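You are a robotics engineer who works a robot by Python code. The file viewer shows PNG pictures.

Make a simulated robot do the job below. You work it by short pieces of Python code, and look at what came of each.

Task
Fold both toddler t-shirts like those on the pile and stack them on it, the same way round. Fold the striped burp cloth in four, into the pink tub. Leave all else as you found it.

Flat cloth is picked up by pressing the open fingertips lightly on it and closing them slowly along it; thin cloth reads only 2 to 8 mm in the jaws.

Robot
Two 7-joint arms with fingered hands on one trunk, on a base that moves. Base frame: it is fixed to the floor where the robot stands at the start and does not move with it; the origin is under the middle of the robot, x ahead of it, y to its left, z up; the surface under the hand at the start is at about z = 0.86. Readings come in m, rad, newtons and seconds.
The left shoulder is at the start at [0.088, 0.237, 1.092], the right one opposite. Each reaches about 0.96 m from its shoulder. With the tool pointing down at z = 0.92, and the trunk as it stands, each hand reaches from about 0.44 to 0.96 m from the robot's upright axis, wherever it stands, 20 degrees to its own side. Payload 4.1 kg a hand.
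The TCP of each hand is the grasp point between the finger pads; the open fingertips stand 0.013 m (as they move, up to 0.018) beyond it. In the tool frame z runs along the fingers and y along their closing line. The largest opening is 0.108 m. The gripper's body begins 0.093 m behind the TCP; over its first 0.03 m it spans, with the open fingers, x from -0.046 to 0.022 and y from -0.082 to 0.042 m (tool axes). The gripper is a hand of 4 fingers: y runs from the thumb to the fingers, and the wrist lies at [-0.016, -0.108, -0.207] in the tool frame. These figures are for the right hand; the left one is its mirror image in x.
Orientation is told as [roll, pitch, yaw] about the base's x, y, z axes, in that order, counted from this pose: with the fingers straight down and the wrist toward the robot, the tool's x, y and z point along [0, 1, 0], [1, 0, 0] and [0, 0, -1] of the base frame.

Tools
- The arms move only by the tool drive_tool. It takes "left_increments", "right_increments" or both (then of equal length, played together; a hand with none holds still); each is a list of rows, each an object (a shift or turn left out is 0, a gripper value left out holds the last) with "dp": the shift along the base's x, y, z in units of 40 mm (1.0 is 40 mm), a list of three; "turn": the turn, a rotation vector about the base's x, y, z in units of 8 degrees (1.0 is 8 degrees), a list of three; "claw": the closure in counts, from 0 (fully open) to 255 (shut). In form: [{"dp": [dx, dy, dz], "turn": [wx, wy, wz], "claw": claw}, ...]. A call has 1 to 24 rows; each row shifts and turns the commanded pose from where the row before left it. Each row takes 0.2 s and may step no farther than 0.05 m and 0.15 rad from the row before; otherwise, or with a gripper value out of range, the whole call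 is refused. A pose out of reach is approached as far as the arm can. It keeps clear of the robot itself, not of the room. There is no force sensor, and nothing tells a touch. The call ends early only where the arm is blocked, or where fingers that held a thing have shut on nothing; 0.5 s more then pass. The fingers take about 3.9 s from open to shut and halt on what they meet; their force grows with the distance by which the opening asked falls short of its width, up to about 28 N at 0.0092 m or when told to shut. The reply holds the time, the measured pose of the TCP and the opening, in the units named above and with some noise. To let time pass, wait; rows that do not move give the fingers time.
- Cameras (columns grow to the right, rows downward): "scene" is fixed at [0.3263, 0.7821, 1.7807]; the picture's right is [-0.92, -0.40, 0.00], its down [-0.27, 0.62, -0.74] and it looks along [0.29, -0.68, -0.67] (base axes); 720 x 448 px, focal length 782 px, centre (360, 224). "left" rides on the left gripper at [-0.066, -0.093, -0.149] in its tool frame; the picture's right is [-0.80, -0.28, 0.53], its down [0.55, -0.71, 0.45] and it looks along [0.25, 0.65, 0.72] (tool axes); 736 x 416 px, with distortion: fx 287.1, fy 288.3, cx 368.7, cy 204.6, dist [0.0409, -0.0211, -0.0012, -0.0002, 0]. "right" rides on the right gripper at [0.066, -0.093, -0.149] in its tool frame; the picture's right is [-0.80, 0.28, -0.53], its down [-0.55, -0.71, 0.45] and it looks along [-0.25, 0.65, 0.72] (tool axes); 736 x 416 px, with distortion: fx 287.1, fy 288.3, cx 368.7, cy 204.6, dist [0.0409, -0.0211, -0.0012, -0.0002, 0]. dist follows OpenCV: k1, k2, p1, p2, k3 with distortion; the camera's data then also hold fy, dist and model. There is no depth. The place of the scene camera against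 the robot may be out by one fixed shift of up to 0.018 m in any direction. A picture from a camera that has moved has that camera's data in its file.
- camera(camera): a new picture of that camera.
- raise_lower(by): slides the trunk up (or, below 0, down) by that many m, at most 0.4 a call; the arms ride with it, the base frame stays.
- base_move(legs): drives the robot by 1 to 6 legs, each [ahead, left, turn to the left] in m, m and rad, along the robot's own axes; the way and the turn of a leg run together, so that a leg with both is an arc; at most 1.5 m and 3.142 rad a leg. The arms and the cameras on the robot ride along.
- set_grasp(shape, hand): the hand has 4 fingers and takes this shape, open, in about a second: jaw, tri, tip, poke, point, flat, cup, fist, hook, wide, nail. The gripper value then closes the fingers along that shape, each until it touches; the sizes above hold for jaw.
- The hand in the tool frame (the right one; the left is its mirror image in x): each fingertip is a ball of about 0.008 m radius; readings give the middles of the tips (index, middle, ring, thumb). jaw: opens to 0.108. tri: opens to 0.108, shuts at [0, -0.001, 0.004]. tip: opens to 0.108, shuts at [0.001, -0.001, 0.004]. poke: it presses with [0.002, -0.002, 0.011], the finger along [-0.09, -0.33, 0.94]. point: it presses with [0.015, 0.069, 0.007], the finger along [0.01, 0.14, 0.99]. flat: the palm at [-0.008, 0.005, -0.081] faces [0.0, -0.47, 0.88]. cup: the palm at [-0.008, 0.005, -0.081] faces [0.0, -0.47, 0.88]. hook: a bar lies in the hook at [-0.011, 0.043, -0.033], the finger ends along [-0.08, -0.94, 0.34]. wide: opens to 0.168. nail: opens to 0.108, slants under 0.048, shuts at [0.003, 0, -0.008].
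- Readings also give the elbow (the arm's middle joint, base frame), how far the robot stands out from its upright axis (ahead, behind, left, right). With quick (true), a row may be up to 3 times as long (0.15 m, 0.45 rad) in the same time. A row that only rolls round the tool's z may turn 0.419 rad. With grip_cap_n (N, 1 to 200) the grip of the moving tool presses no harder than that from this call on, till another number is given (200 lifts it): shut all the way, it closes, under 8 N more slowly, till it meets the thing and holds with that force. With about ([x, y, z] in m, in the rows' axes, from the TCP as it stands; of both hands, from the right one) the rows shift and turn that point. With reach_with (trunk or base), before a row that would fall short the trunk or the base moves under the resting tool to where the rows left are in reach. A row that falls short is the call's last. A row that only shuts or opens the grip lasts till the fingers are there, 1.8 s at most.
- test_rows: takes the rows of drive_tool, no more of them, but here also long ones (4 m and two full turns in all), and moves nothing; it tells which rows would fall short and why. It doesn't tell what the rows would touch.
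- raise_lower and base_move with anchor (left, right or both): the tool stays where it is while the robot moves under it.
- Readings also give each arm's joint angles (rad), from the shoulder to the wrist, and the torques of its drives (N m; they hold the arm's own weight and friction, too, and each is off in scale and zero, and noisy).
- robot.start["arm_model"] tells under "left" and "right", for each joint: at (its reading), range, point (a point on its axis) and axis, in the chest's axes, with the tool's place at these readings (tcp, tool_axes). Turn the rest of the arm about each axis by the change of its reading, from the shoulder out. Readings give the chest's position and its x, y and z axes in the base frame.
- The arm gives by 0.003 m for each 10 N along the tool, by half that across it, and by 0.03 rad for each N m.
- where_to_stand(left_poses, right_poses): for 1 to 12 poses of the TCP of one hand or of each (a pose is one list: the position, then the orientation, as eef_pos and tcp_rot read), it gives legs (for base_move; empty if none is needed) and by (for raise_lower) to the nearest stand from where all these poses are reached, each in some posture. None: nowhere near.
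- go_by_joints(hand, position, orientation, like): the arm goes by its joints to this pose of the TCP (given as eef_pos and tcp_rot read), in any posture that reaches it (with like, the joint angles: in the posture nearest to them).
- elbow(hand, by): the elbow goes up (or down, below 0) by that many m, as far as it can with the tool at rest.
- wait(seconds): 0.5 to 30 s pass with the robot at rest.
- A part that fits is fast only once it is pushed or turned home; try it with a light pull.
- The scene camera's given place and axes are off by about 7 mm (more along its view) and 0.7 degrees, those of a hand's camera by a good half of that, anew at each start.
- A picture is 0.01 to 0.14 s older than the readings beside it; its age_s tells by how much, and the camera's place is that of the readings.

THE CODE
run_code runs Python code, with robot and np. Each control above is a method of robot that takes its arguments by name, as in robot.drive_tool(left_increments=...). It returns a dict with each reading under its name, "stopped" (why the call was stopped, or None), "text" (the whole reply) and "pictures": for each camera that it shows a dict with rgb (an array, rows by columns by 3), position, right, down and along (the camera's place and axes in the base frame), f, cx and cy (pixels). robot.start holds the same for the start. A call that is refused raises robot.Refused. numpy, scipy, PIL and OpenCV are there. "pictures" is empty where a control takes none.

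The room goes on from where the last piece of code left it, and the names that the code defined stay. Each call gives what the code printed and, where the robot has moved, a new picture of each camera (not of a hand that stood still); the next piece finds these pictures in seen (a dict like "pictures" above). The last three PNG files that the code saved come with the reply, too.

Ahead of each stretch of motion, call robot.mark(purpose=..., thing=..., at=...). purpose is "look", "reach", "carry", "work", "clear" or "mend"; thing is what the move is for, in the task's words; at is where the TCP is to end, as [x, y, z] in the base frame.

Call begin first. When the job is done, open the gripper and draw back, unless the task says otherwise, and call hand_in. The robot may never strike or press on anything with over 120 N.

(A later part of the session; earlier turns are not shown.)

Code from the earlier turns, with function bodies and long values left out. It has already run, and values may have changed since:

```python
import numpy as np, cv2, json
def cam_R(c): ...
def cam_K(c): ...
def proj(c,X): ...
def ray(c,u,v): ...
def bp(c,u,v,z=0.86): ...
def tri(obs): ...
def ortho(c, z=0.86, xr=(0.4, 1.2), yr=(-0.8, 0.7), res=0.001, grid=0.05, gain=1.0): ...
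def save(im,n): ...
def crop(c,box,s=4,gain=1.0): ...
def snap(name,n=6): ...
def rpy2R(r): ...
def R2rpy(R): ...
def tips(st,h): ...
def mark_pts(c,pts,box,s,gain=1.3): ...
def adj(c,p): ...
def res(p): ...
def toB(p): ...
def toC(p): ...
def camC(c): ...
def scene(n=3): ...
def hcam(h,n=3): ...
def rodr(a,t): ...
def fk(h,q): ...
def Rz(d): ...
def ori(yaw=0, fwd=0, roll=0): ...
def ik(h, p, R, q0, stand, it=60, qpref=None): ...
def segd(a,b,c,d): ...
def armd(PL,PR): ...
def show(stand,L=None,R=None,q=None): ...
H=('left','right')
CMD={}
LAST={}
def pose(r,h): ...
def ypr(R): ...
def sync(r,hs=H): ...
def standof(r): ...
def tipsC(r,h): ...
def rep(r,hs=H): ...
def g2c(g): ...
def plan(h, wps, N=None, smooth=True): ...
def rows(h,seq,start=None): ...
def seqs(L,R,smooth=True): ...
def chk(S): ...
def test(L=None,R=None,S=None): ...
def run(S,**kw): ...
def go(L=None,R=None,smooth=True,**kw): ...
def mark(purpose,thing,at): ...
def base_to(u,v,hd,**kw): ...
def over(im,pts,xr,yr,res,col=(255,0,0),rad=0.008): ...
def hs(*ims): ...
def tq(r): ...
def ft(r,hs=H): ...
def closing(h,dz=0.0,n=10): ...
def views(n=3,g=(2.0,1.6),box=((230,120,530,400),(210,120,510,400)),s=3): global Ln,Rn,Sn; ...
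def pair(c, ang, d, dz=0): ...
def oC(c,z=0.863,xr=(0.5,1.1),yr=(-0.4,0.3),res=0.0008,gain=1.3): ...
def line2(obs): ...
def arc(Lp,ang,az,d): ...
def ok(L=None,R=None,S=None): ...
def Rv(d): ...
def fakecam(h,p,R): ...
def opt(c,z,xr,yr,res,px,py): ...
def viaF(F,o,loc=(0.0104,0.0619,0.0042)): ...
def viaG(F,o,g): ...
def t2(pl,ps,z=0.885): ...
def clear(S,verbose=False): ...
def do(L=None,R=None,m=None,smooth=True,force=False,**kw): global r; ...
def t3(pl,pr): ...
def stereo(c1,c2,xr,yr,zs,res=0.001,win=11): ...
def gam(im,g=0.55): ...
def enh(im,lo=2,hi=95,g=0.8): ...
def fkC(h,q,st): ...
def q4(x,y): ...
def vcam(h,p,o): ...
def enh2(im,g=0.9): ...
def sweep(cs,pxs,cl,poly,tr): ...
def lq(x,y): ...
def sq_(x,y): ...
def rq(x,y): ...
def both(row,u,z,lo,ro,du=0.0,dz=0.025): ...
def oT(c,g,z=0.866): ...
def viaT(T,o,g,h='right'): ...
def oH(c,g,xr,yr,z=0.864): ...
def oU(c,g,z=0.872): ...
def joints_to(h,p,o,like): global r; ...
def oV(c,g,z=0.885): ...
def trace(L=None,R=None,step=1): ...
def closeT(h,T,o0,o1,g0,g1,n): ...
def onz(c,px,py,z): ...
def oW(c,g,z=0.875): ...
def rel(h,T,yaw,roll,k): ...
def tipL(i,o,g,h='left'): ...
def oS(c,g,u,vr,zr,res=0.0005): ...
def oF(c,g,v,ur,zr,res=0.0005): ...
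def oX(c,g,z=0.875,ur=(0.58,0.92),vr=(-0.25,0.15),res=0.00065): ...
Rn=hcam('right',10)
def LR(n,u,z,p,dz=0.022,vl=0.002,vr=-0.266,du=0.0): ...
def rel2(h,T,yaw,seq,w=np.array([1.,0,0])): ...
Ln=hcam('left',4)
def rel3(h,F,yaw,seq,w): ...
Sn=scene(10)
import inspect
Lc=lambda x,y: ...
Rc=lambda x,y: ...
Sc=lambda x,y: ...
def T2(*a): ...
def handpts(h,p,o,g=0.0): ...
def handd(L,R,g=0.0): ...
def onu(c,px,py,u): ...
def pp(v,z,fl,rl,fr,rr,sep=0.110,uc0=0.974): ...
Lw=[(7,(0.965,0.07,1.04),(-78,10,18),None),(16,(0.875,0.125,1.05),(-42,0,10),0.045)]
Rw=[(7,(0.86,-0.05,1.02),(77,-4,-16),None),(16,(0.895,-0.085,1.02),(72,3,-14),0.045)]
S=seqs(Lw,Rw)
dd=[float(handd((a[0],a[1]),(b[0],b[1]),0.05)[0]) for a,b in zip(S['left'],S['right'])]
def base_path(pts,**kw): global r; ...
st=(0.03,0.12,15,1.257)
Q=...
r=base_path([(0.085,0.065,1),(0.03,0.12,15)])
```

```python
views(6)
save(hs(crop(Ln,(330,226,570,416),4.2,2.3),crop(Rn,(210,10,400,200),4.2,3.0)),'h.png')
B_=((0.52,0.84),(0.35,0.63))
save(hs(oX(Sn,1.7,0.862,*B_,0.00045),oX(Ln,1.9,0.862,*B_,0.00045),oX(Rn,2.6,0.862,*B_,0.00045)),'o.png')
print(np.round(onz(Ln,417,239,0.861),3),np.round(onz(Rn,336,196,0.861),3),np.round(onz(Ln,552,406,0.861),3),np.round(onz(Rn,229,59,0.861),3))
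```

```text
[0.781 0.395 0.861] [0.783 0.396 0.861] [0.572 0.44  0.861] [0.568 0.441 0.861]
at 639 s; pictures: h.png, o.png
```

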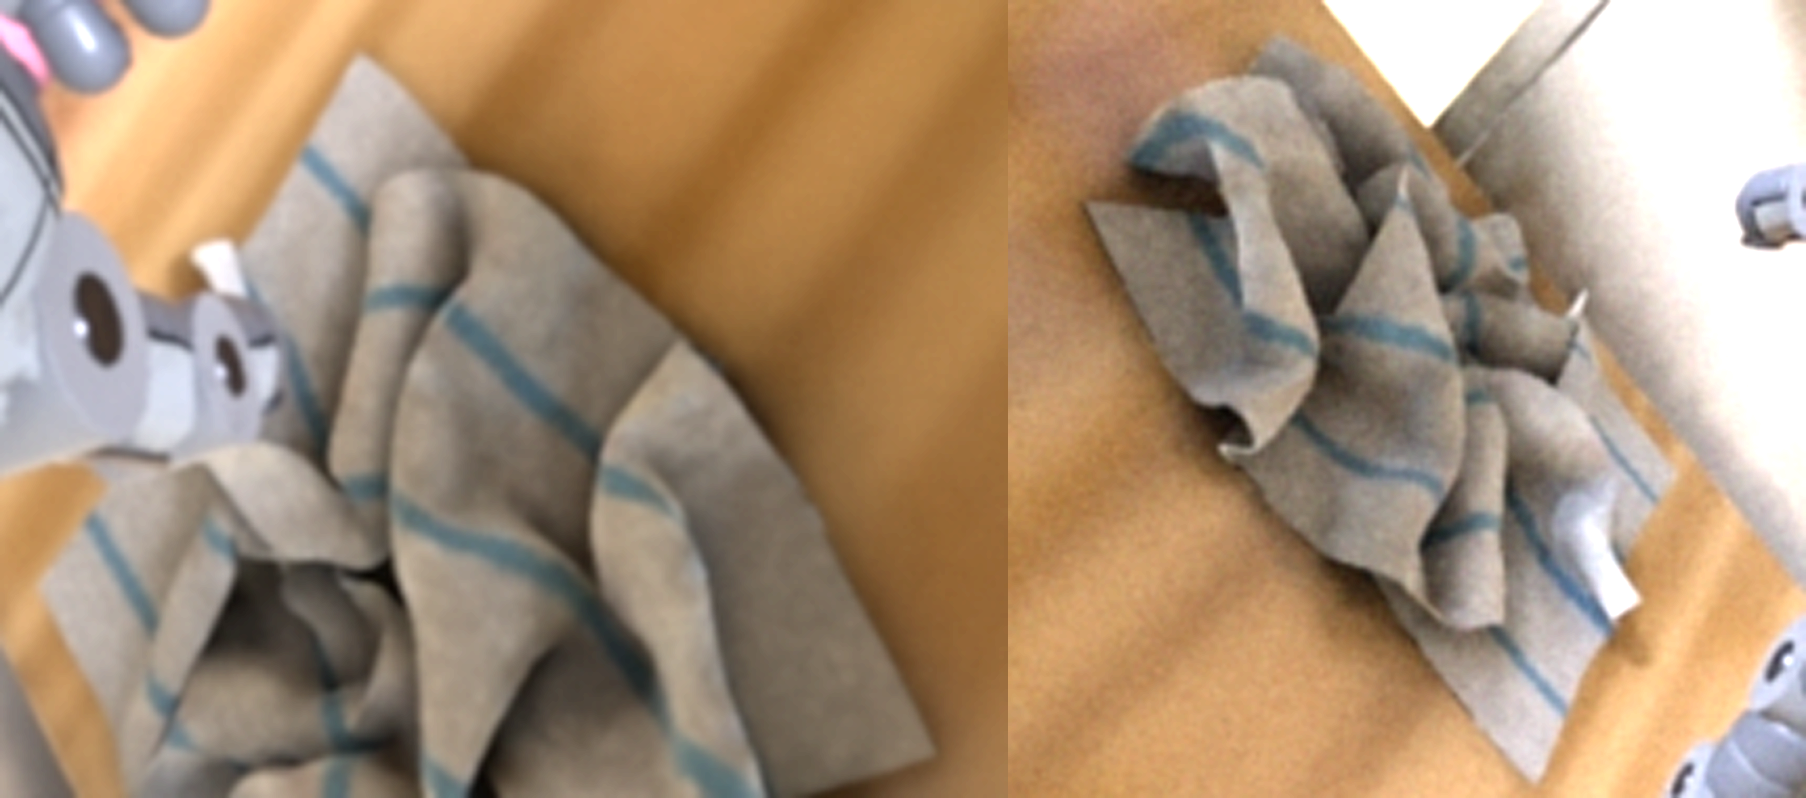

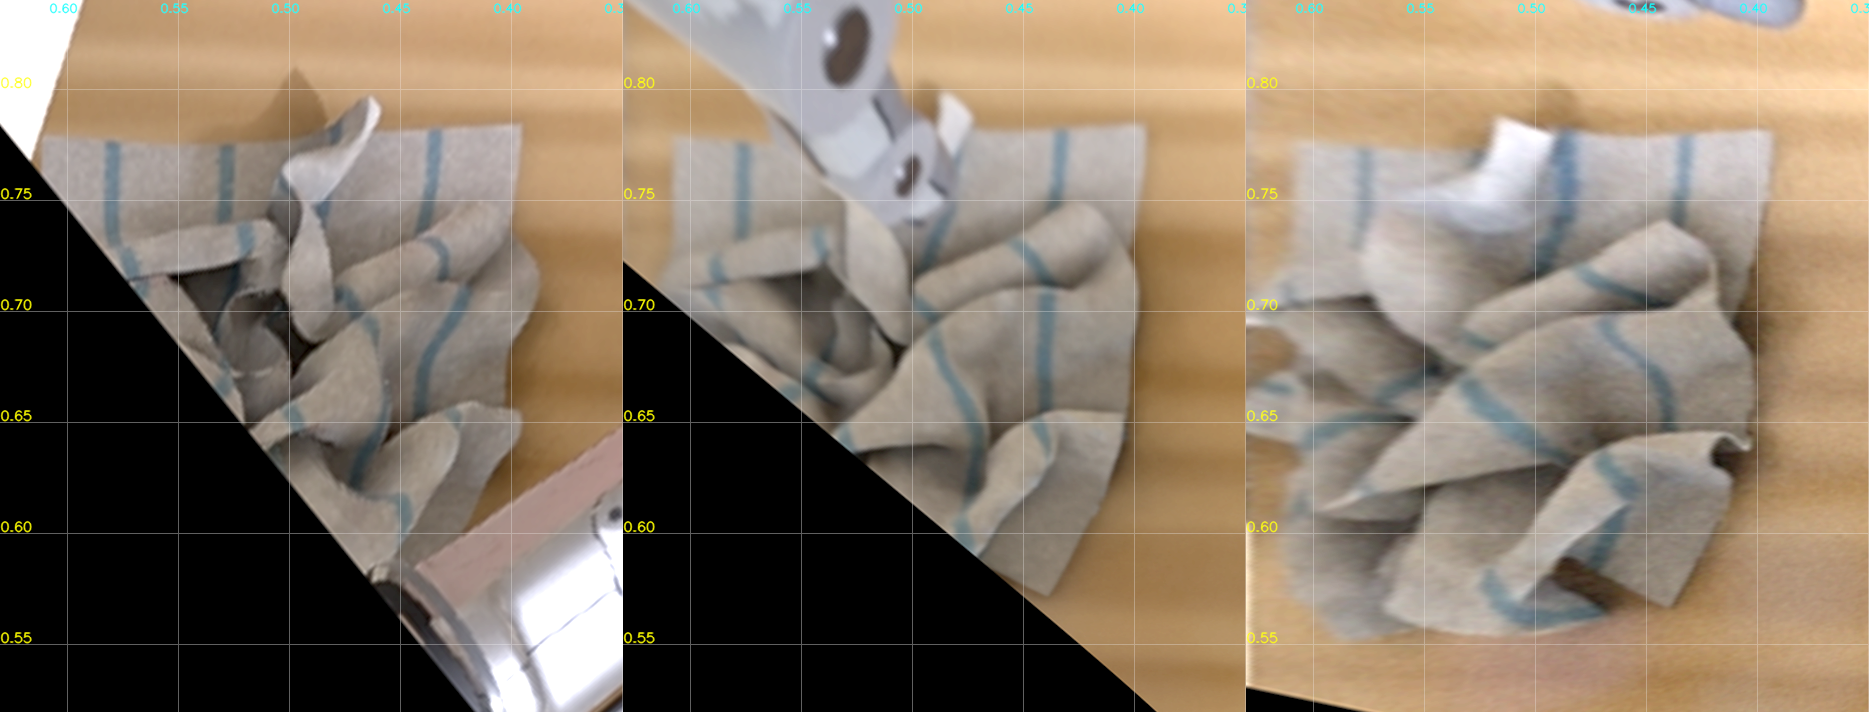

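```python
dB=np.array([np.cos(np.radians(17)),np.sin(np.radians(17)),0]); TB=np.array([0.570,0.4403,0.8675])+0.011*dB
oB=(17,13,3); gB=0.012; PB=viaT(TB,oB,gB,'left')
TA=np.array([0.7715,0.4045,0.8673]); oA=(99,3.5,-12); gA=0.036; PA=viaT(TA,oA,gA,'right')
print([np.round(PB+tipL(i,oB,gB,'left'),4) for i in range(4)]); print([np.round(PA+tipL(i,oA,gA,'right'),4) for i in range(4)])
Lw=[(10,PB-0.033*dB+[0,0,0.06],(12,12,4),0.014),(15,PB-0.024*dB+[0,0,0.014],oB,gB),(19,PB+[0,0,0.007],None,None),(22,PB,None,None)]
Rw=[(13,PA+[0,-0.012,0.06],oA,gA),(18,PA+[0,-0.002,0.014],None,None),(22,PA,None,None)]
trace(Lw,Rw,5); S=seqs(Lw,Rw); dd=[float(handd((a[0],a[1]),(b[0],b[1]),0.04)[0]) for a,b in zip(S['left'],S['right'])]; print(dd)
if min(dd)>0.03 and do(Lw,Rw,('reach','striped burp cloth corners')):
    views(4)
    save(hs(crop(Ln,(290,130,560,400),3.2,2.2),crop(Rn,(210,130,480,400),3.2,2.8)),'h.png')
```

```text
[array([0.6095, 0.4432, 0.8724]), array([0.6041, 0.4603, 0.8731]), array([0.5976, 0.478 , 0.8777]), array([0.5805, 0.4435, 0.8675])]
[array([0.7533, 0.4544, 0.8673]), array([0.7707, 0.4569, 0.8708]), array([0.7884, 0.4592, 0.8784]), array([0.7715, 0.4045, 0.8673])]
0  l [ 0.97  0.78 -0.88  1.99  0.77 -1.36  0.59] el [0.29 0.65 1.14] e 0.000 r [ 1.02  0.67 -0.8   1.63  1.26 -1.1  -0.44] el [ 0.52 -0.16  1.14] e 0.000 0.2
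5  l [ 0.72  0.82 -0.91  2.18  0.38 -1.42  0.95] el [0.22 0.66 1.08] e 0.000 r [ 1.15  0.43 -0.89  1.3   1.28 -1.03 -0.55] el [ 0.53 -0.05  1.14] e 0.000 0.2
10  l [ 0.56  0.74 -0.95  2.14  0.07 -1.47  1.18] el [0.18 0.64 1.02] e 0.000 r [ 1.24  0.22 -0.91  0.93  1.38 -0.97 -0.77] el [0.52 0.03 1.15] e 0.000 0.21
15  l [ 0.52  0.67 -0.96  2.03 -0.02 -1.42  1.22] el [0.18 0.62 1.  ] e 0.000 r [ 1.27  0.08 -0.88  0.63  1.45 -0.93 -1.  ] el [0.5  0.09 1.16] e 0.000 0.19
20  l [ 0.53  0.65 -0.94  1.95 -0.02 -1.37  1.2 ] el [0.18 0.61 1.  ] e 0.000 r [ 1.32 -0.02 -0.88  0.37  1.57 -0.88 -1.19] el [0.48 0.12 1.17] e 0.002 0.17
21  l [ 0.52  0.65 -0.94  1.95 -0.02 -1.36  1.2 ] el [0.18 0.61 1.  ] e 0.000 r [ 1.32 -0.02 -0.89  0.37  1.58 -0.88 -1.19] el [0.48 0.12 1.17] e 0.003 0.17
every row is in reach
[0.097, 0.091, 0.09, 0.093, 0.099, 0.105, 0.112, 0.118, 0.122, 0.125, 0.125, 0.125, 0.124, 0.122, 0.119, 0.112, 0.103, 0.095, 0.091, 0.091, 0.091, 0.091]
t 644.3 stopped: None stand [ 0.025  0.125 14.754  1.256]
  left [0.5918 0.4479 0.8764] [16.8 13.1  3. ] d [-1.1  0.6  2.8] gap 0.0134 tipz [0.8668 0.8685 0.872  0.8618] q [ 0.52  0.67 -0.94  1.99 -0.03 -1.38  1.21] elb [0.18 0.62 1.  ]
  right [0.7662 0.4317 0.8746] [ 99.    3.  -12.1] d [1.  2.1 3.1] gap 0.0348 tipz [0.8608 0.8655 0.8729 0.8628] q [ 1.27  0.02 -0.84  0.53  1.43 -0.9  -1.06] elb [0.49 0.1  1.15]
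at 644 s; pictures: scene, right, left, h.png
```

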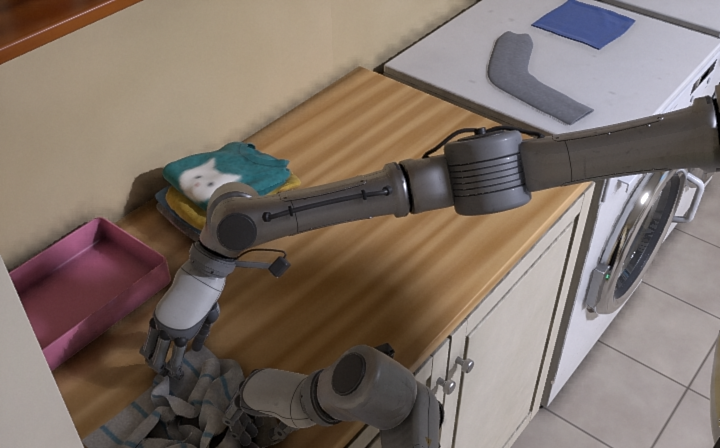

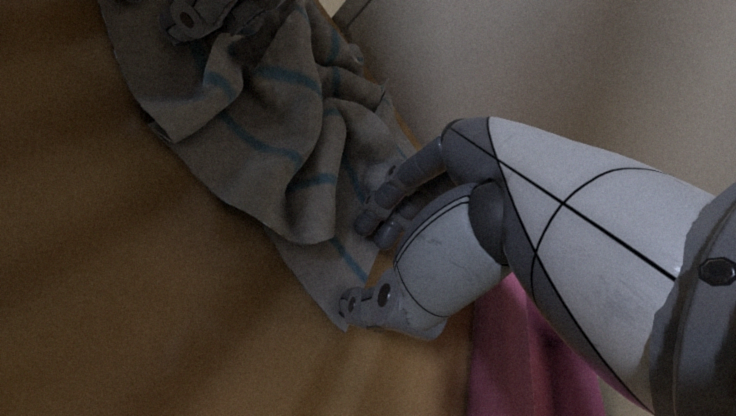

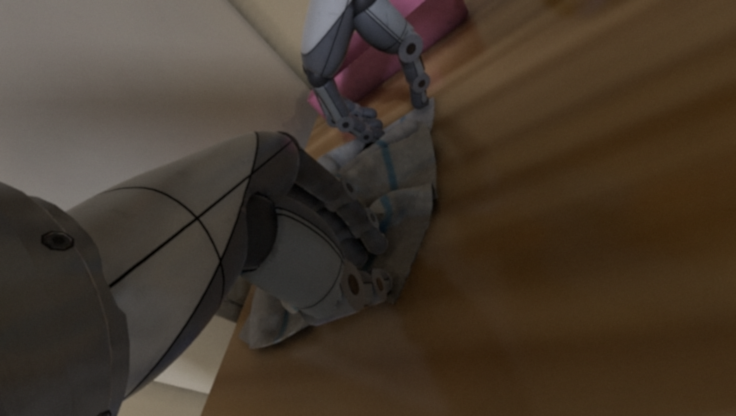

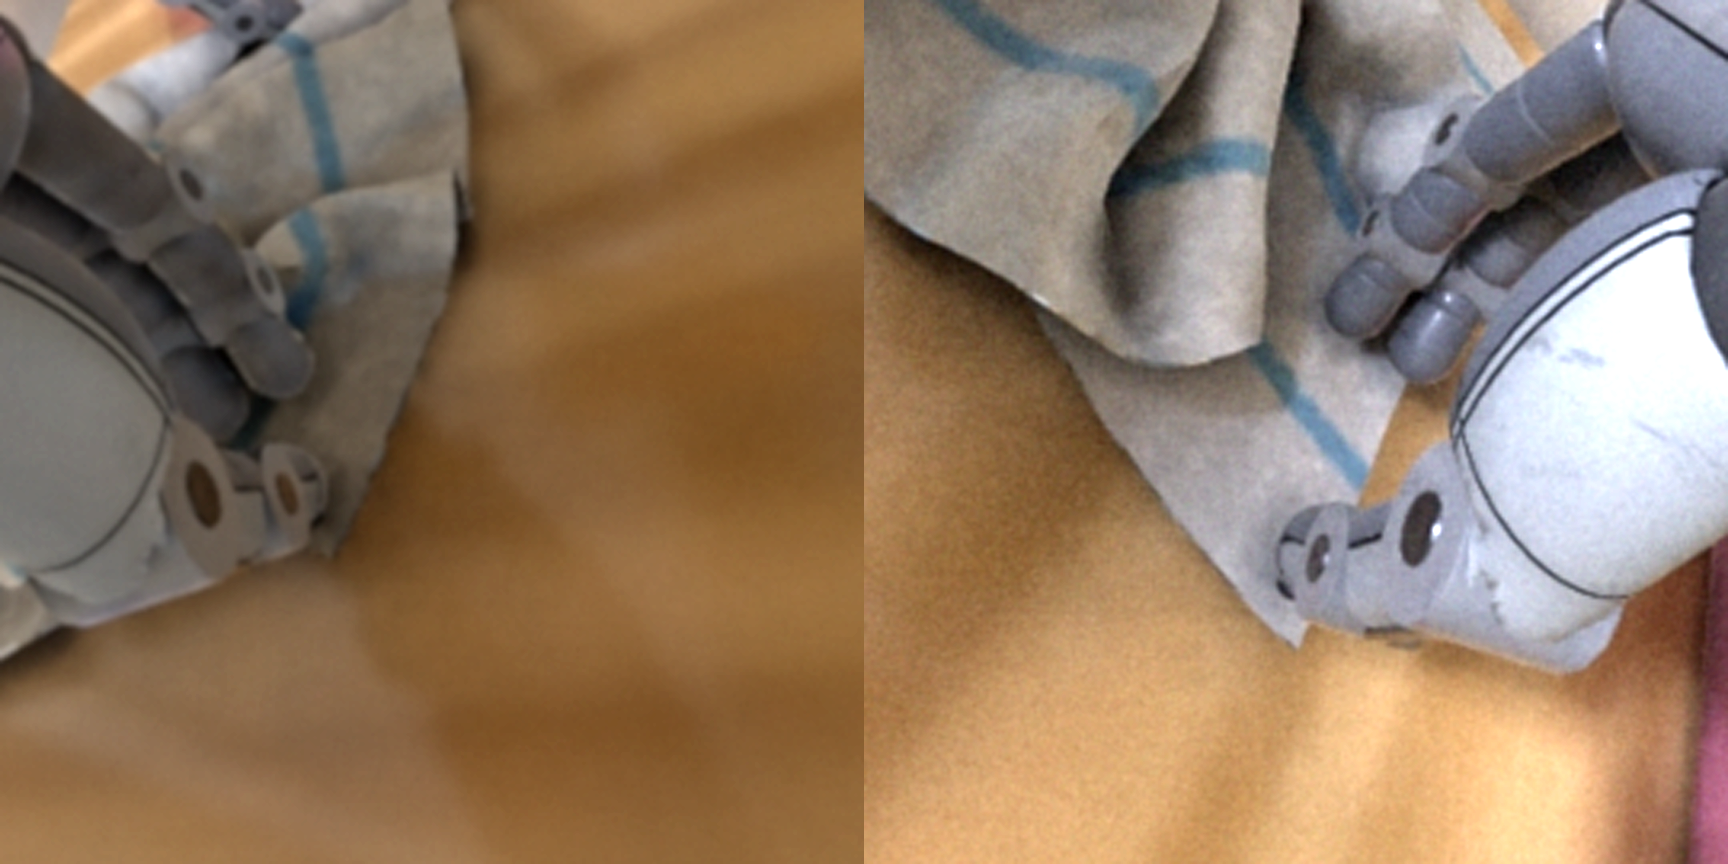

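```python
Rw=closeT('right',TA+[0,0,-0.0003],(99,5.5,-12),(99,9,-12),gA,0.004,8)+[(9,None,None,0.0),(12,None,None,0.0)]
Lw=closeT('left',TB,oB,(17,7.5,3),gB,0.036,8)
print([np.round(Lw[-1][1]+tipL(i,Lw[-1][2],0.036,'left'),4) for i in range(4)],[np.round(Rw[7][1]+tipL(i,Rw[7][2],0.004,'right'),4) for i in range(4)])
if do(Lw,Rw,('work','striped burp cloth corners'),smooth=False):
    views(4)
    save(hs(crop(Ln,(290,130,560,400),3.2,2.2),crop(Rn,(110,0,480,360),2.4,2.8)),'h.png')
```

```text
[array([0.6331, 0.4485, 0.8727]), array([0.6278, 0.4657, 0.8735]), array([0.6217, 0.4835, 0.8781]), array([0.5805, 0.4435, 0.8675])] [array([0.7605, 0.4232, 0.8675]), array([0.7781, 0.4254, 0.871 ]), array([0.7958, 0.427 , 0.8784]), array([0.7715, 0.4045, 0.867 ])]
t 648.4 stopped: None stand [ 0.025  0.125 14.754  1.256]
  left [0.6047 0.4497 0.8758] [17.   7.5  2.9] d [-0.6  0.5  2. ] gap 0.0253 tipz [0.8658 0.8666 0.8712 0.8621] q [ 0.57  0.65 -0.92  1.94  0.12 -1.42  1.16] elb [0.21 0.61 1.01]
  right [0.7718 0.4147 0.8745] [ 99.1   9.1 -12.1] d [1.7 0.9 2.9] gap 0.0 tipz [0.8602 0.8672 0.8725 0.8644] q [ 1.16  0.12 -0.8   0.73  1.44 -0.88 -1.05] elb [0.5  0.05 1.12]
at 649 s; pictures: scene, right, left, h.png
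```

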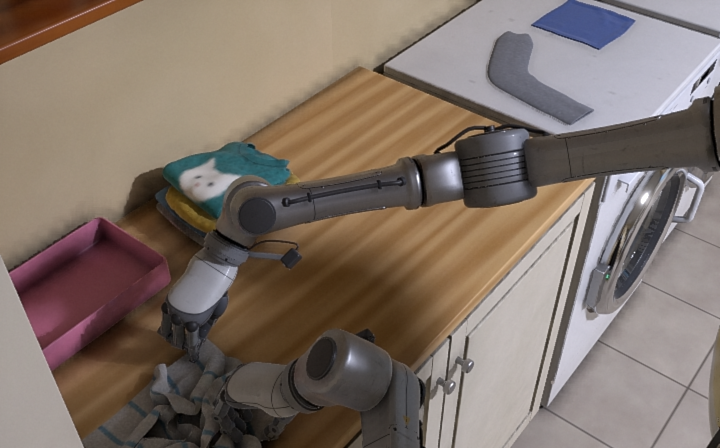

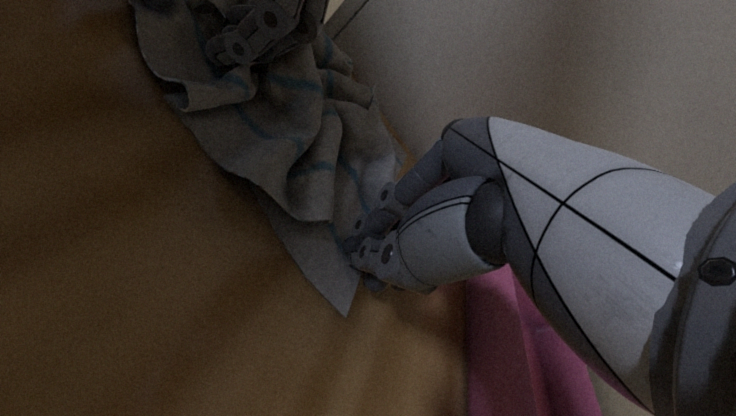

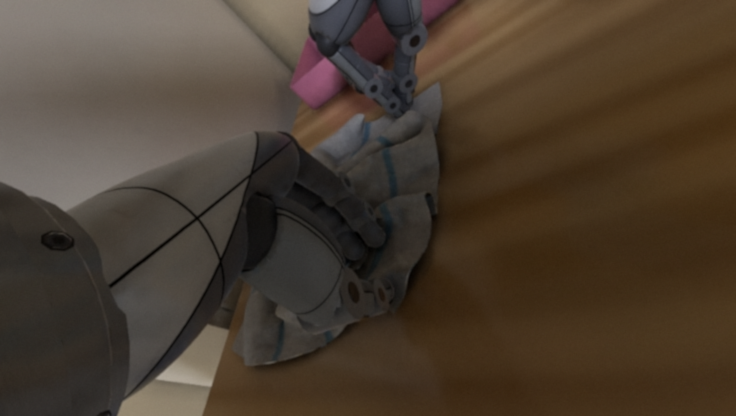

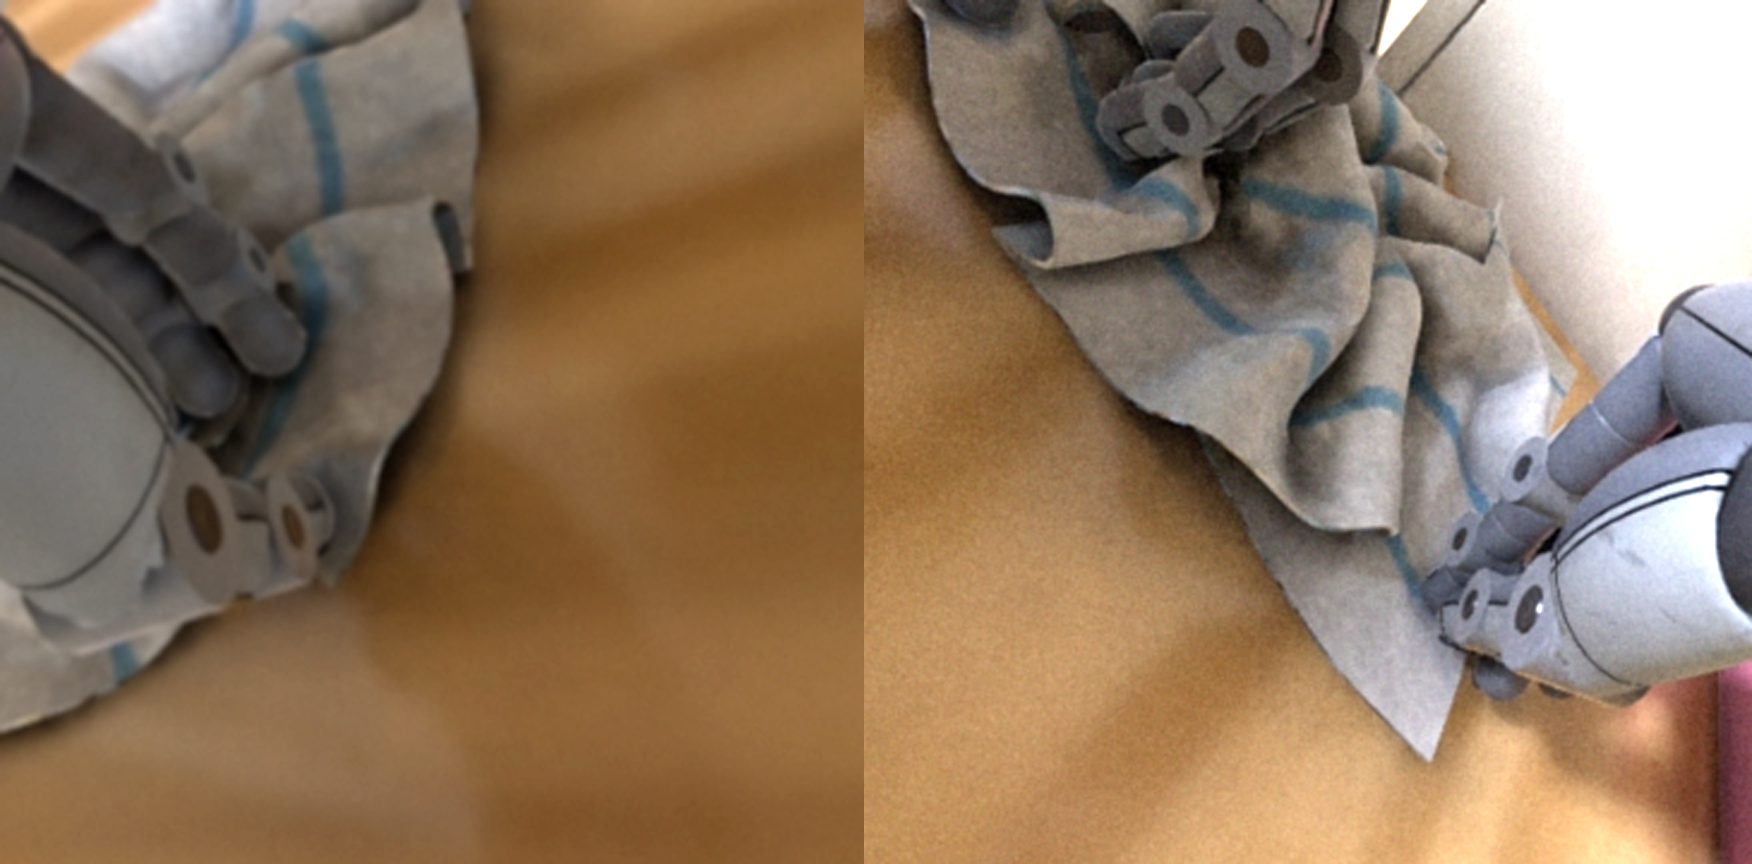

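```python
print(np.round(tipsC(r,'left'),4),np.round(tipsC(r,'right'),4))
print(np.round(onz(Rn,346,317,0.861),3),np.round(onz(Rn,110+(1465-864)/2.4,650/2.4,0.861),3),np.round(onz(Rn,110+(1210-864)/2.4,450/2.4,0.861),3),np.round(onz(Ln,290+330/3.2,130+585/3.2,0.861),3))
B_=((0.52,0.84),(0.32,0.60))
save(hs(oX(Sn,1.7,0.862,*B_,0.00045),oX(Ln,1.9,0.862,*B_,0.00045),oX(Rn,2.6,0.862,*B_,0.00045)),'o.png')
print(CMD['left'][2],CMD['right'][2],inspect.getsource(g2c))
```

```text
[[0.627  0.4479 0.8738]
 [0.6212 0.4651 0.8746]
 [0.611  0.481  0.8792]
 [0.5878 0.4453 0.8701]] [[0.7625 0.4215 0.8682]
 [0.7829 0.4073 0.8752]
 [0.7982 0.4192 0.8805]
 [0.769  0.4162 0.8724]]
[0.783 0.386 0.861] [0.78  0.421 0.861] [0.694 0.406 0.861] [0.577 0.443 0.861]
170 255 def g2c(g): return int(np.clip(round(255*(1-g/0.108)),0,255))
at 649 s; pictures: o.png
```

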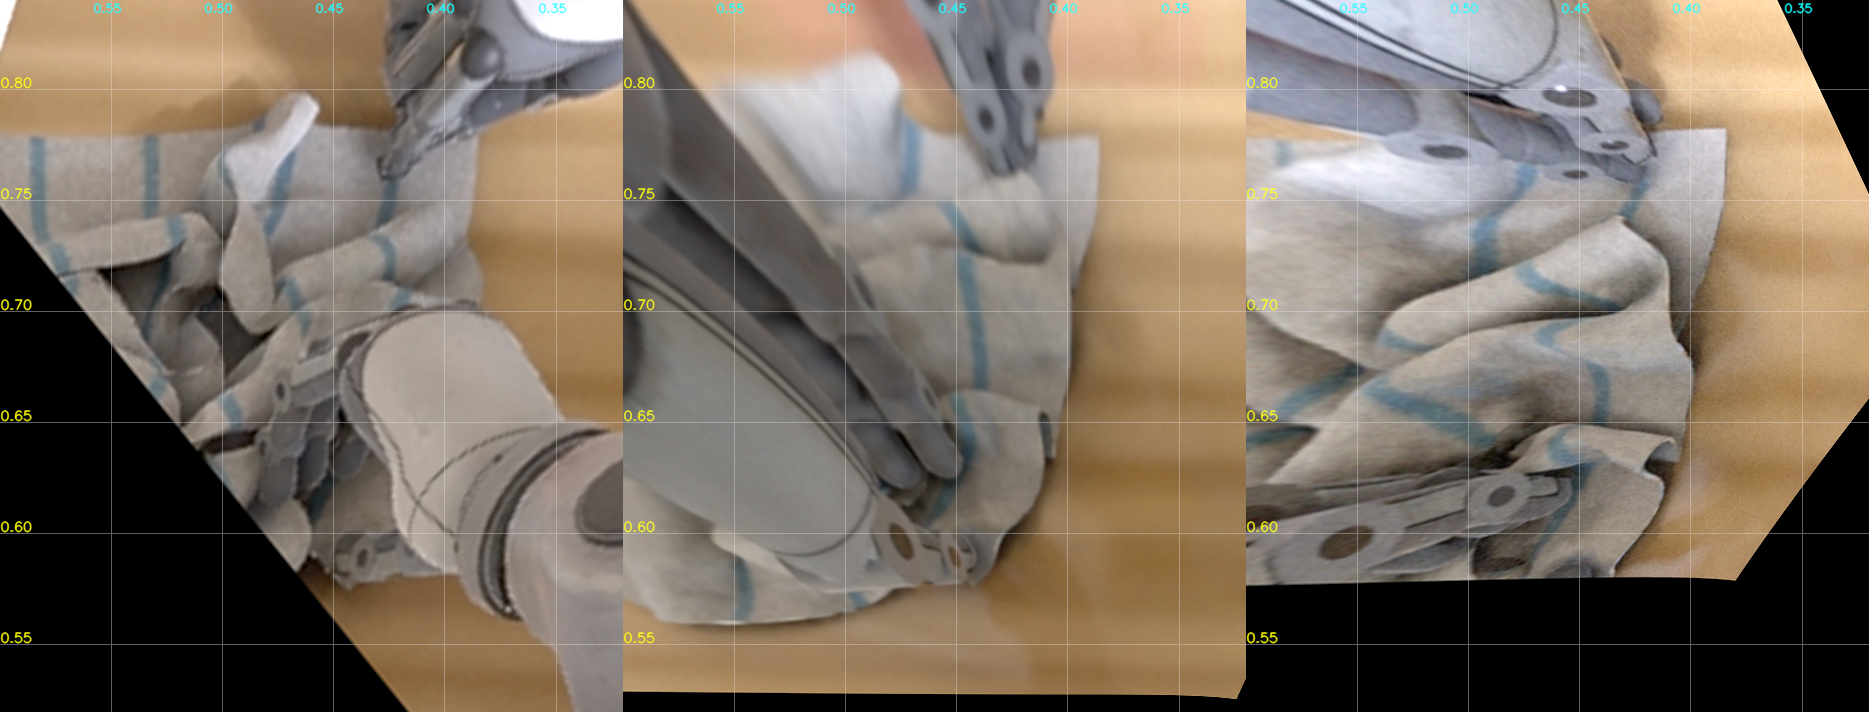

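```python
def level(h,yaw,roll,g,dz=0.0,i=0):
    # pitch at which the thumb stands dz above fingertip i
    f=0.0
    for _ in range(6):
        e=tipL(3,(yaw,f,roll),g,h)[2]-tipL(i,(yaw,f,roll),g,h)[2]-dz; f+=np.degrees(e/(g+0.016))
    return (yaw,float(f),roll)
def closeLv(h,T,yaw,roll,g0,step=0.004,n0=0,dz=0.0,T1=None):
    gs=list(np.arange(g0-step,0.0035,-step)); W=[]
    for k,g in enumerate(gs):
        o=level(h,yaw,roll,g,dz); Tk=np.array(T) if T1 is None else np.array(T)+(np.array(T1)-T)*(k+1)/len(gs)
        W.append((n0+k+1,viaT(Tk,o,g,h),o,float(g)))
    return W
gA=0.040; TA=np.array([0.7705,0.3945,0.8662]); oA=level('right',98,-10,gA); PA=viaT(TA,oA,gA,'right'); print(oA,[np.round(PA+tipL(i,oA,gA,'right'),4) for i in range(4)])
p0=CMD['right'][0]
Rw=[(3,p0+[0,0,0.014],None,0.012),(10,PA+[0,0,0.014],oA,gA),(15,PA,None,None)]
TB=np.array([0.5860,0.4448,0.8668]); gB=0.038
o1=(15,8,8); oB=level('left',15,8,gB); print(oB)
Lw=[(3,viaT(TB+[0,0,0.0008],o1,0.038,'left'),o1,0.040),(9,None,None,0.038),(14,viaT(TB-[0,0,0.0005],oB,gB,'left'),oB,None)]
Lw=[(1,viaT(TB+[0,0,0.001],(17,7.5,3),0.027,'left'),None,0.0305),(2,viaT(TB+[0,0,0.001],(16,8,5),0.032,'left'),(16,8,5),0.0345),(3,viaT(TB+[0,0,0.001],o1,gB,'left'),o1,0.0385),(9,None,None,None),(14,viaT(TB-[0,0,0.0005],oB,gB,'left'),oB,None)]
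print([np.round(Lw[-1][1]+tipL(i,oB,gB,'left'),4) for i in range(4)])
trace(Lw,Rw,5)
```

```text
(98, 2.952726443951485, -10) [array([0.7522, 0.4486, 0.8662]), array([0.7698, 0.4509, 0.8691]), array([0.7877, 0.453 , 0.8761]), array([0.7705, 0.3945, 0.8662])]
(15, 2.645818698005475, 8)
[array([0.641 , 0.4486, 0.8663]), array([0.6362, 0.4658, 0.8686]), array([0.6312, 0.4834, 0.8749]), array([0.586 , 0.4448, 0.8663])]
0  l [ 0.58  0.64 -0.92  1.9   0.13 -1.4   1.15] el [0.21 0.61 1.01] e 0.000 r [ 1.2   0.09 -0.77  0.61  1.48 -0.9  -1.14] el [0.49 0.07 1.13] e 0.000 0.17
5  l [ 0.62  0.62 -0.95  1.87  0.1  -1.43  1.11] el [0.22 0.61 1.01] e 0.000 r [ 1.24  0.07 -0.79  0.59  1.45 -0.92 -1.08] el [0.49 0.08 1.14] e 0.000 0.16
10  l [ 0.63  0.61 -0.94  1.86  0.14 -1.45  1.09] el [0.22 0.6  1.01] e 0.000 r [ 1.33 -0.01 -0.83  0.36  1.52 -0.94 -1.15] el [0.48 0.12 1.17] e 0.000 0.15
14  l [ 0.65  0.61 -0.93  1.84  0.21 -1.47  1.07] el [0.23 0.6  1.02] e 0.000 r [ 1.32 -0.01 -0.89  0.37  1.58 -0.9  -1.16] el [0.48 0.12 1.17] e 0.003 0.15
every row is in reach
at 651 s; pictures: scene
```

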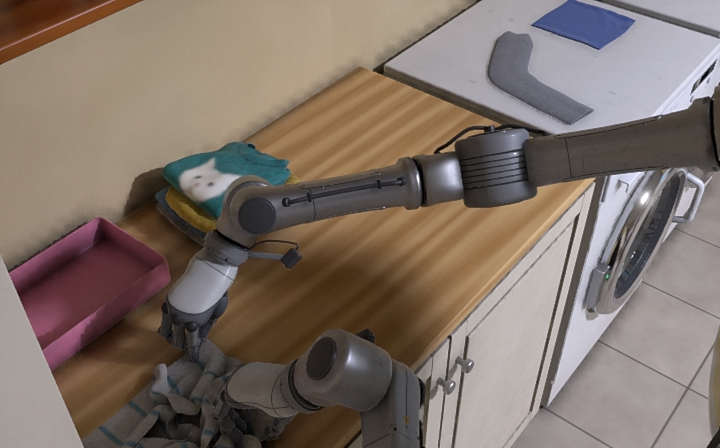

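```python
gA=0.040; TA=np.array([0.7710,0.3945,0.8660]); oA=level('right',97,-12,gA); PA=viaT(TA,oA,gA,'right')
Rw=[(3,p0+[0,0,0.014],None,0.012),(10,PA+[0,0,0.014],oA,gA),(15,PA,None,None)]
if do(None,Rw,('mend','striped burp cloth corner')):
    print(np.round(tipsC(r,'right'),4))
    Rn=hcam('right',3); a=crop(Rn,(210,130,480,400),3.2,2.8)
    W=closeLv('right',TA,97,-12,gA); print([(w[0],round(w[2][1],1),round(w[3],3)) for w in W])
    save(a,'h.png')
```

```text
t 656.4 stopped: None stand [ 0.025  0.125 14.754  1.256]
  right [0.7655 0.4233 0.8745] [ 97.    3.1 -12.3] d [0.4 1.5 4.4] gap 0.0373 tipz [0.8619 0.8659 0.8742 0.8622] q [ 1.2   0.09 -0.87  0.73  1.32 -0.9  -0.9 ] elb [0.5  0.07 1.13]
[[0.754  0.4501 0.8699]
 [0.7725 0.4519 0.8739]
 [0.7883 0.4547 0.8822]
 [0.7723 0.3956 0.8702]]
[(1, 3.5, 0.036), (2, 3.7, 0.032), (3, 4.0, 0.028), (4, 4.3, 0.024), (5, 4.7, 0.02), (6, 5.2, 0.016), (7, 5.8, 0.012), (8, 6.6, 0.008), (9, 7.7, 0.004)]
at 656 s; pictures: scene, right, h.png
```

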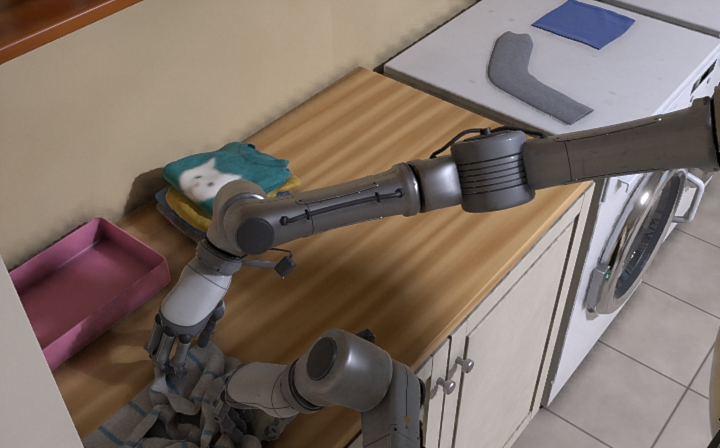

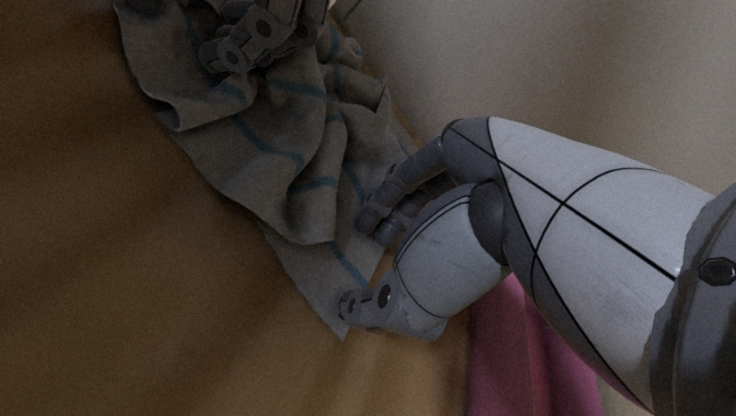

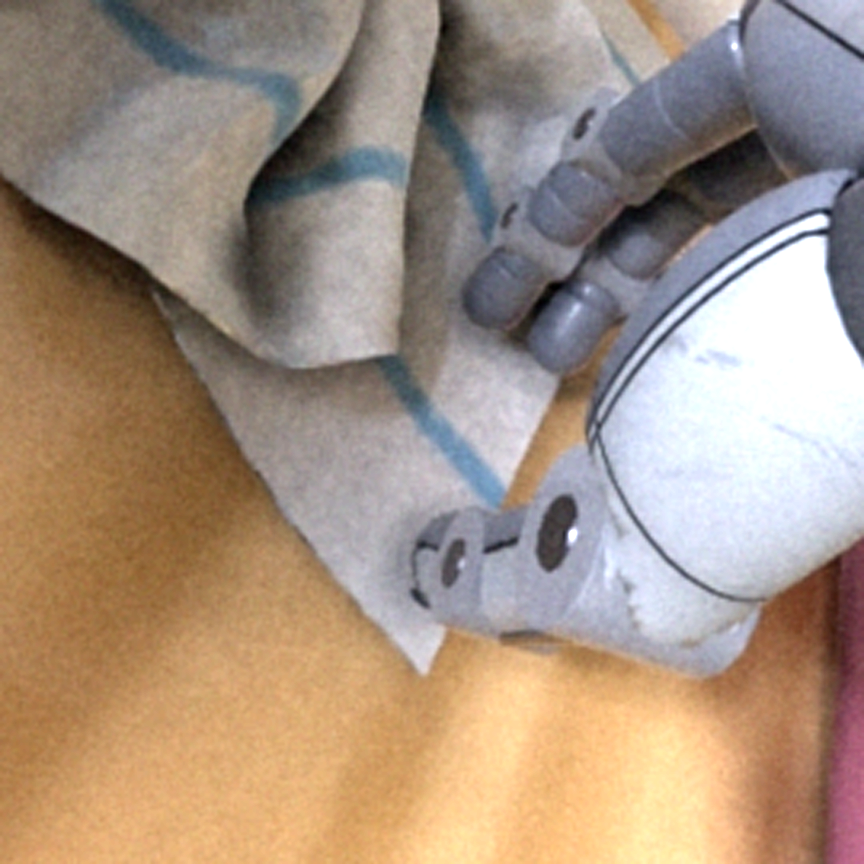

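```python
W1=[w for w in W if w[0]<=5]
if do(None,W1,('work','striped burp cloth corner'),smooth=False):
    print(np.round(tipsC(r,'right'),4))
    Rn=hcam('right',3); save(crop(Rn,(210,130,480,400),3.2,2.8),'h.png')
```

```text
t 658.7 stopped: stopped in row 5 (right hand): the held thing left the tool; the commanded pose is now the measured one stand [ 0.025  0.125 14.754  1.256]
  left [0.6047 0.4498 0.8756] [17.   7.4  3. ] d [-0.6  0.6  1.8] gap 0.0262 tipz [0.8657 0.8664 0.8713 0.8625] q [ 0.57  0.65 -0.92  1.94  0.12 -1.42  1.16] elb [0.21 0.61 1.01]
  right [0.7674 0.4157 0.8754] [ 97.    4.5 -11.9] d [-0.4  3.8  5.1] gap 0.0184 tipz [0.8618 0.8672 0.8746 0.8621] q [ 1.18  0.13 -0.88  0.78  1.36 -0.88 -0.89] elb [0.5  0.05 1.12]
time: 658.7
left_eef_pos: [0.7048, 0.2669, 0.8756]
left_tcp_rot: [0.052, -0.129, 0.019]
left_finger_gap: 0.0262
left_shape: jaw
left_fingertips: [[-0.0077, 0.0183, 0.0039], [0.0097, 0.0199, 0.0043], [0.028, 0.0155, -0.0003], [0.0009, -0.0198, 0.0026]]
left_joint angles: [0.574, 0.651, -0.915, 1.944, 0.12, -1.421, 1.159]
left_joint torques: [15.87, 7.8, 7.05, 5.02, -1.38, 0.4, 0.1]
left_elbow: [0.366, 0.534, 1.006]
right_eef_pos: [0.8519, 0.1896, 0.8754]
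right_tcp_rot: [-0.208, -0.079, 1.415]
right_finger_gap: 0.0184
right_shape: jaw
right_fingertips: [[0.0089, 0.0211, 0.0056], [-0.01, 0.0183,
at 659 s; pictures: scene, right
```

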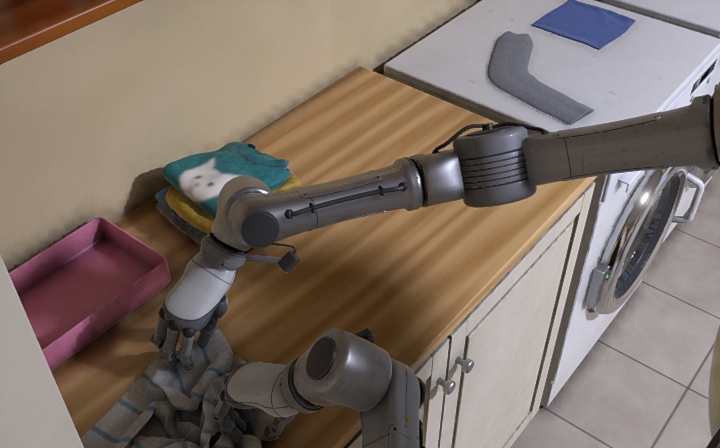

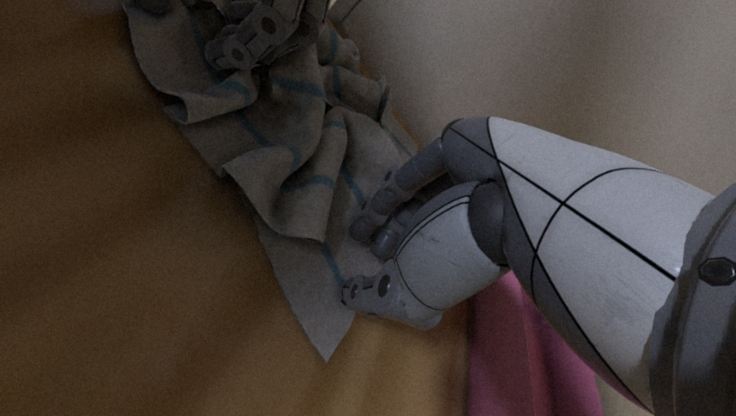

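```python
Rn=hcam('right',4)
print(np.round(tipsC(LAST['r'],'right'),4),LAST['r']['right_fingertips'],CMD['right'][0],CMD['right'][2],CMD['left'][0],CMD['left'][2])
print(np.round(onz(Rn,327,362,0.861),4),np.round(onz(Rn,354,316,0.861),4),np.round(onz(Rn,280,283,0.861),4))
save(hs(crop(Rn,(210,130,480,400),3.2,2.8),cv2.resize(oX(Rn,2.6,0.862,(0.68,0.82),(0.34,0.48),0.0003),(864,864))),'h.png')
```

```text
[[0.7572 0.4363 0.8698]
 [0.7756 0.4353 0.8752]
 [0.7919 0.4358 0.8826]
 [0.7713 0.396  0.8701]] [[0.0089, 0.0211, 0.0056], [-0.01, 0.0183, 0.0038], [-0.0274, 0.0175, -0.0002], [-0.0007, -0.0204, 0.0039]] [0.76736475 0.41573201 0.8754    ] 208 [0.60534002 0.44919991 0.87377746] 170
[0.7801 0.36   0.861 ] [0.7856 0.3913 0.861 ] [0.7334 0.3762 0.861 ]
at 659 s; pictures: h.png
```

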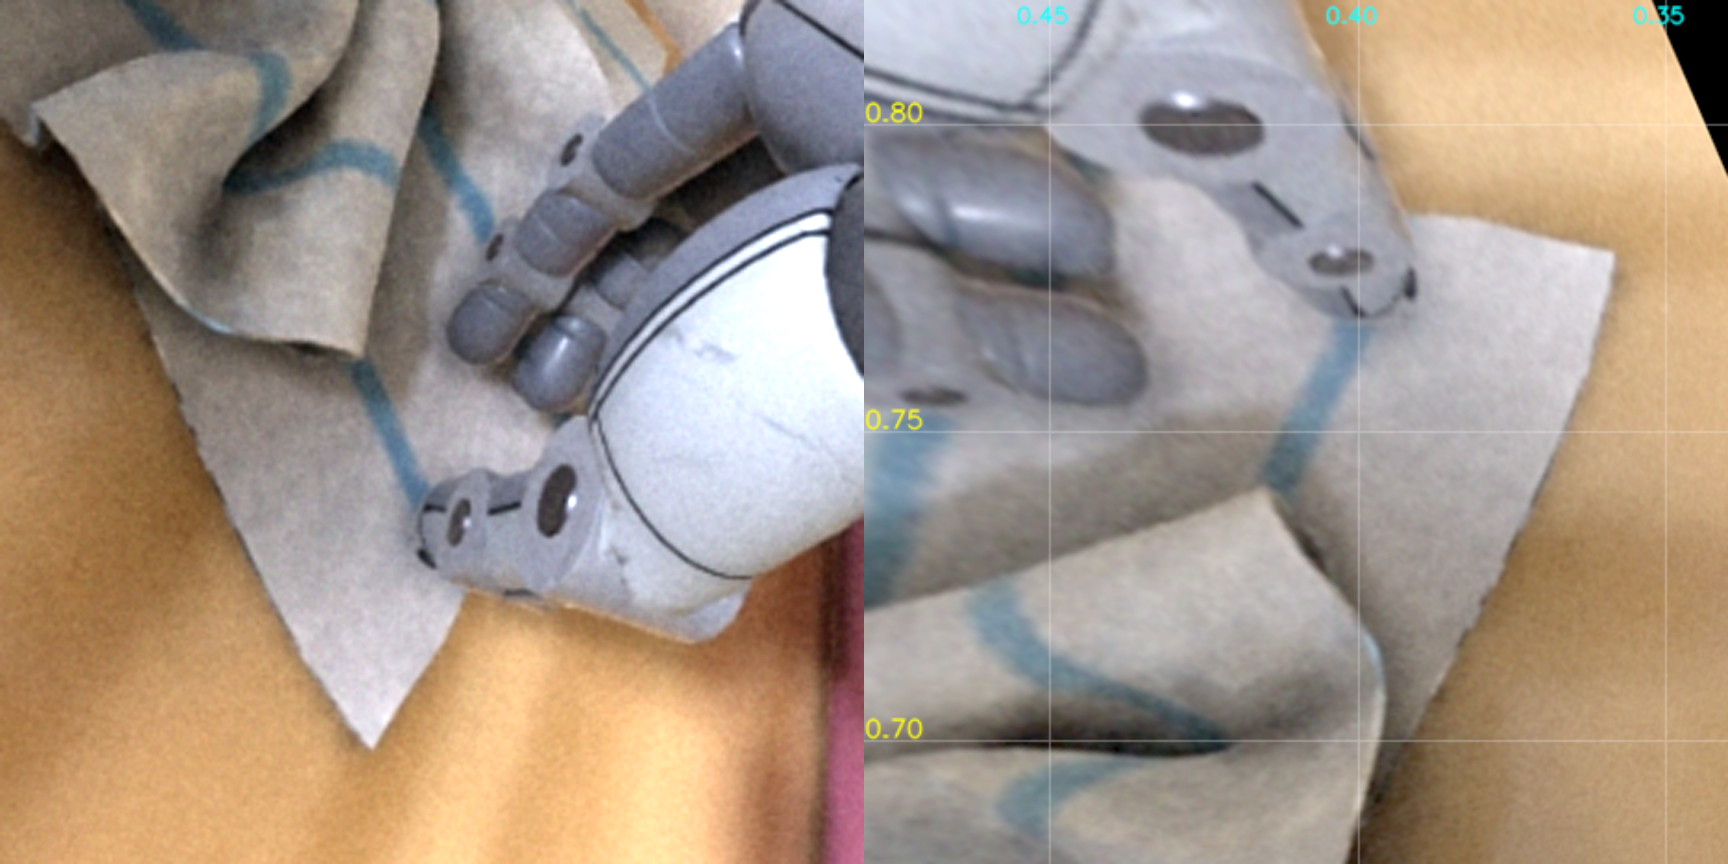

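```python
def closeSym(h,P,yaw,roll,g0,zi,dz,step=0.0054,n0=0,i=0):
    # TCP fixed in plan; fingertip i kept at height zi, thumb dz above it
    W=[]; k=0; g=g0
    while g>0.0:
        k+=1; g=max(g-step,0.0); gg=max(g+0.002,0.008); o=level(h,yaw,roll,gg,dz,i); p=np.array(P,float); p[2]=zi-tipL(i,o,gg,h)[2]; W.append((n0+k,p,o,g))
    return W
gA=0.042; oA=level('right',85,-7,gA,-0.001); TA=np.array([0.7663,0.3586,0.8661]); PA=viaT(TA,oA,gA,'right'); print(oA,[np.round(PA+tipL(i,oA,gA,'right'),4) for i in range(4)])
p0=CMD['right'][0]
Rw=[(3,p0+[0,0,0.011],None,0.026),(10,PA+[0,0,0.014],oA,gA+0.0015),(15,PA,None,None)]
trace(None,Rw,5)
if do(None,Rw,('mend','striped burp cloth corner')):
    print(np.round(tipsC(r,'right'),4),r['right_fingertips'])
    Rn=hcam('right',3); save(crop(Rn,(210,130,480,400),3.2,2.8),'h.png')
```

```text
(85, 3.303993435026689, -7) [array([0.7605, 0.4174, 0.8671]), array([0.7783, 0.4157, 0.8691]), array([0.7966, 0.4137, 0.8751]), array([0.7663, 0.3586, 0.8661])]
0  r [ 1.22  0.09 -0.86  0.66  1.41 -0.89 -0.98] el [0.49 0.07 1.14] e 0.000 0.17
5  r [ 1.18  0.15 -0.89  0.79  1.33 -0.89 -0.78] el [0.5  0.05 1.13] e 0.000 0.17
10  r [ 1.14  0.2  -0.91  0.9   1.25 -0.89 -0.56] el [0.5  0.03 1.12] e 0.000 0.17
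14  r [ 1.14  0.18 -0.92  0.86  1.26 -0.87 -0.59] el [0.5  0.03 1.11] e 0.000 0.17
every row is in reach
t 662.2 stopped: None stand [ 0.025  0.125 14.754  1.256]
  right [0.7656 0.3862 0.8743] [85.   3.2 -7.1] d [-0.8 -1.3  3.8] gap 0.0426 tipz [0.8619 0.8649 0.8703 0.8628] q [ 1.11  0.21 -0.91  0.97  1.19 -0.89 -0.52] elb [0.51 0.02 1.11]
[[0.7597 0.4164 0.8699]
 [0.779  0.4155 0.8729]
 [0.7956 0.4136 0.8783]
 [0.7658 0.3558 0.8708]] [[0.0092, 0.0293, 0.0049], [-0.0104, 0.0302, 0.0044], [-0.0276, 0.0301, 0.0011], [-0.0026, -0.0304, 0.0021]]
at 662 s; pictures: scene, right, h.png
```

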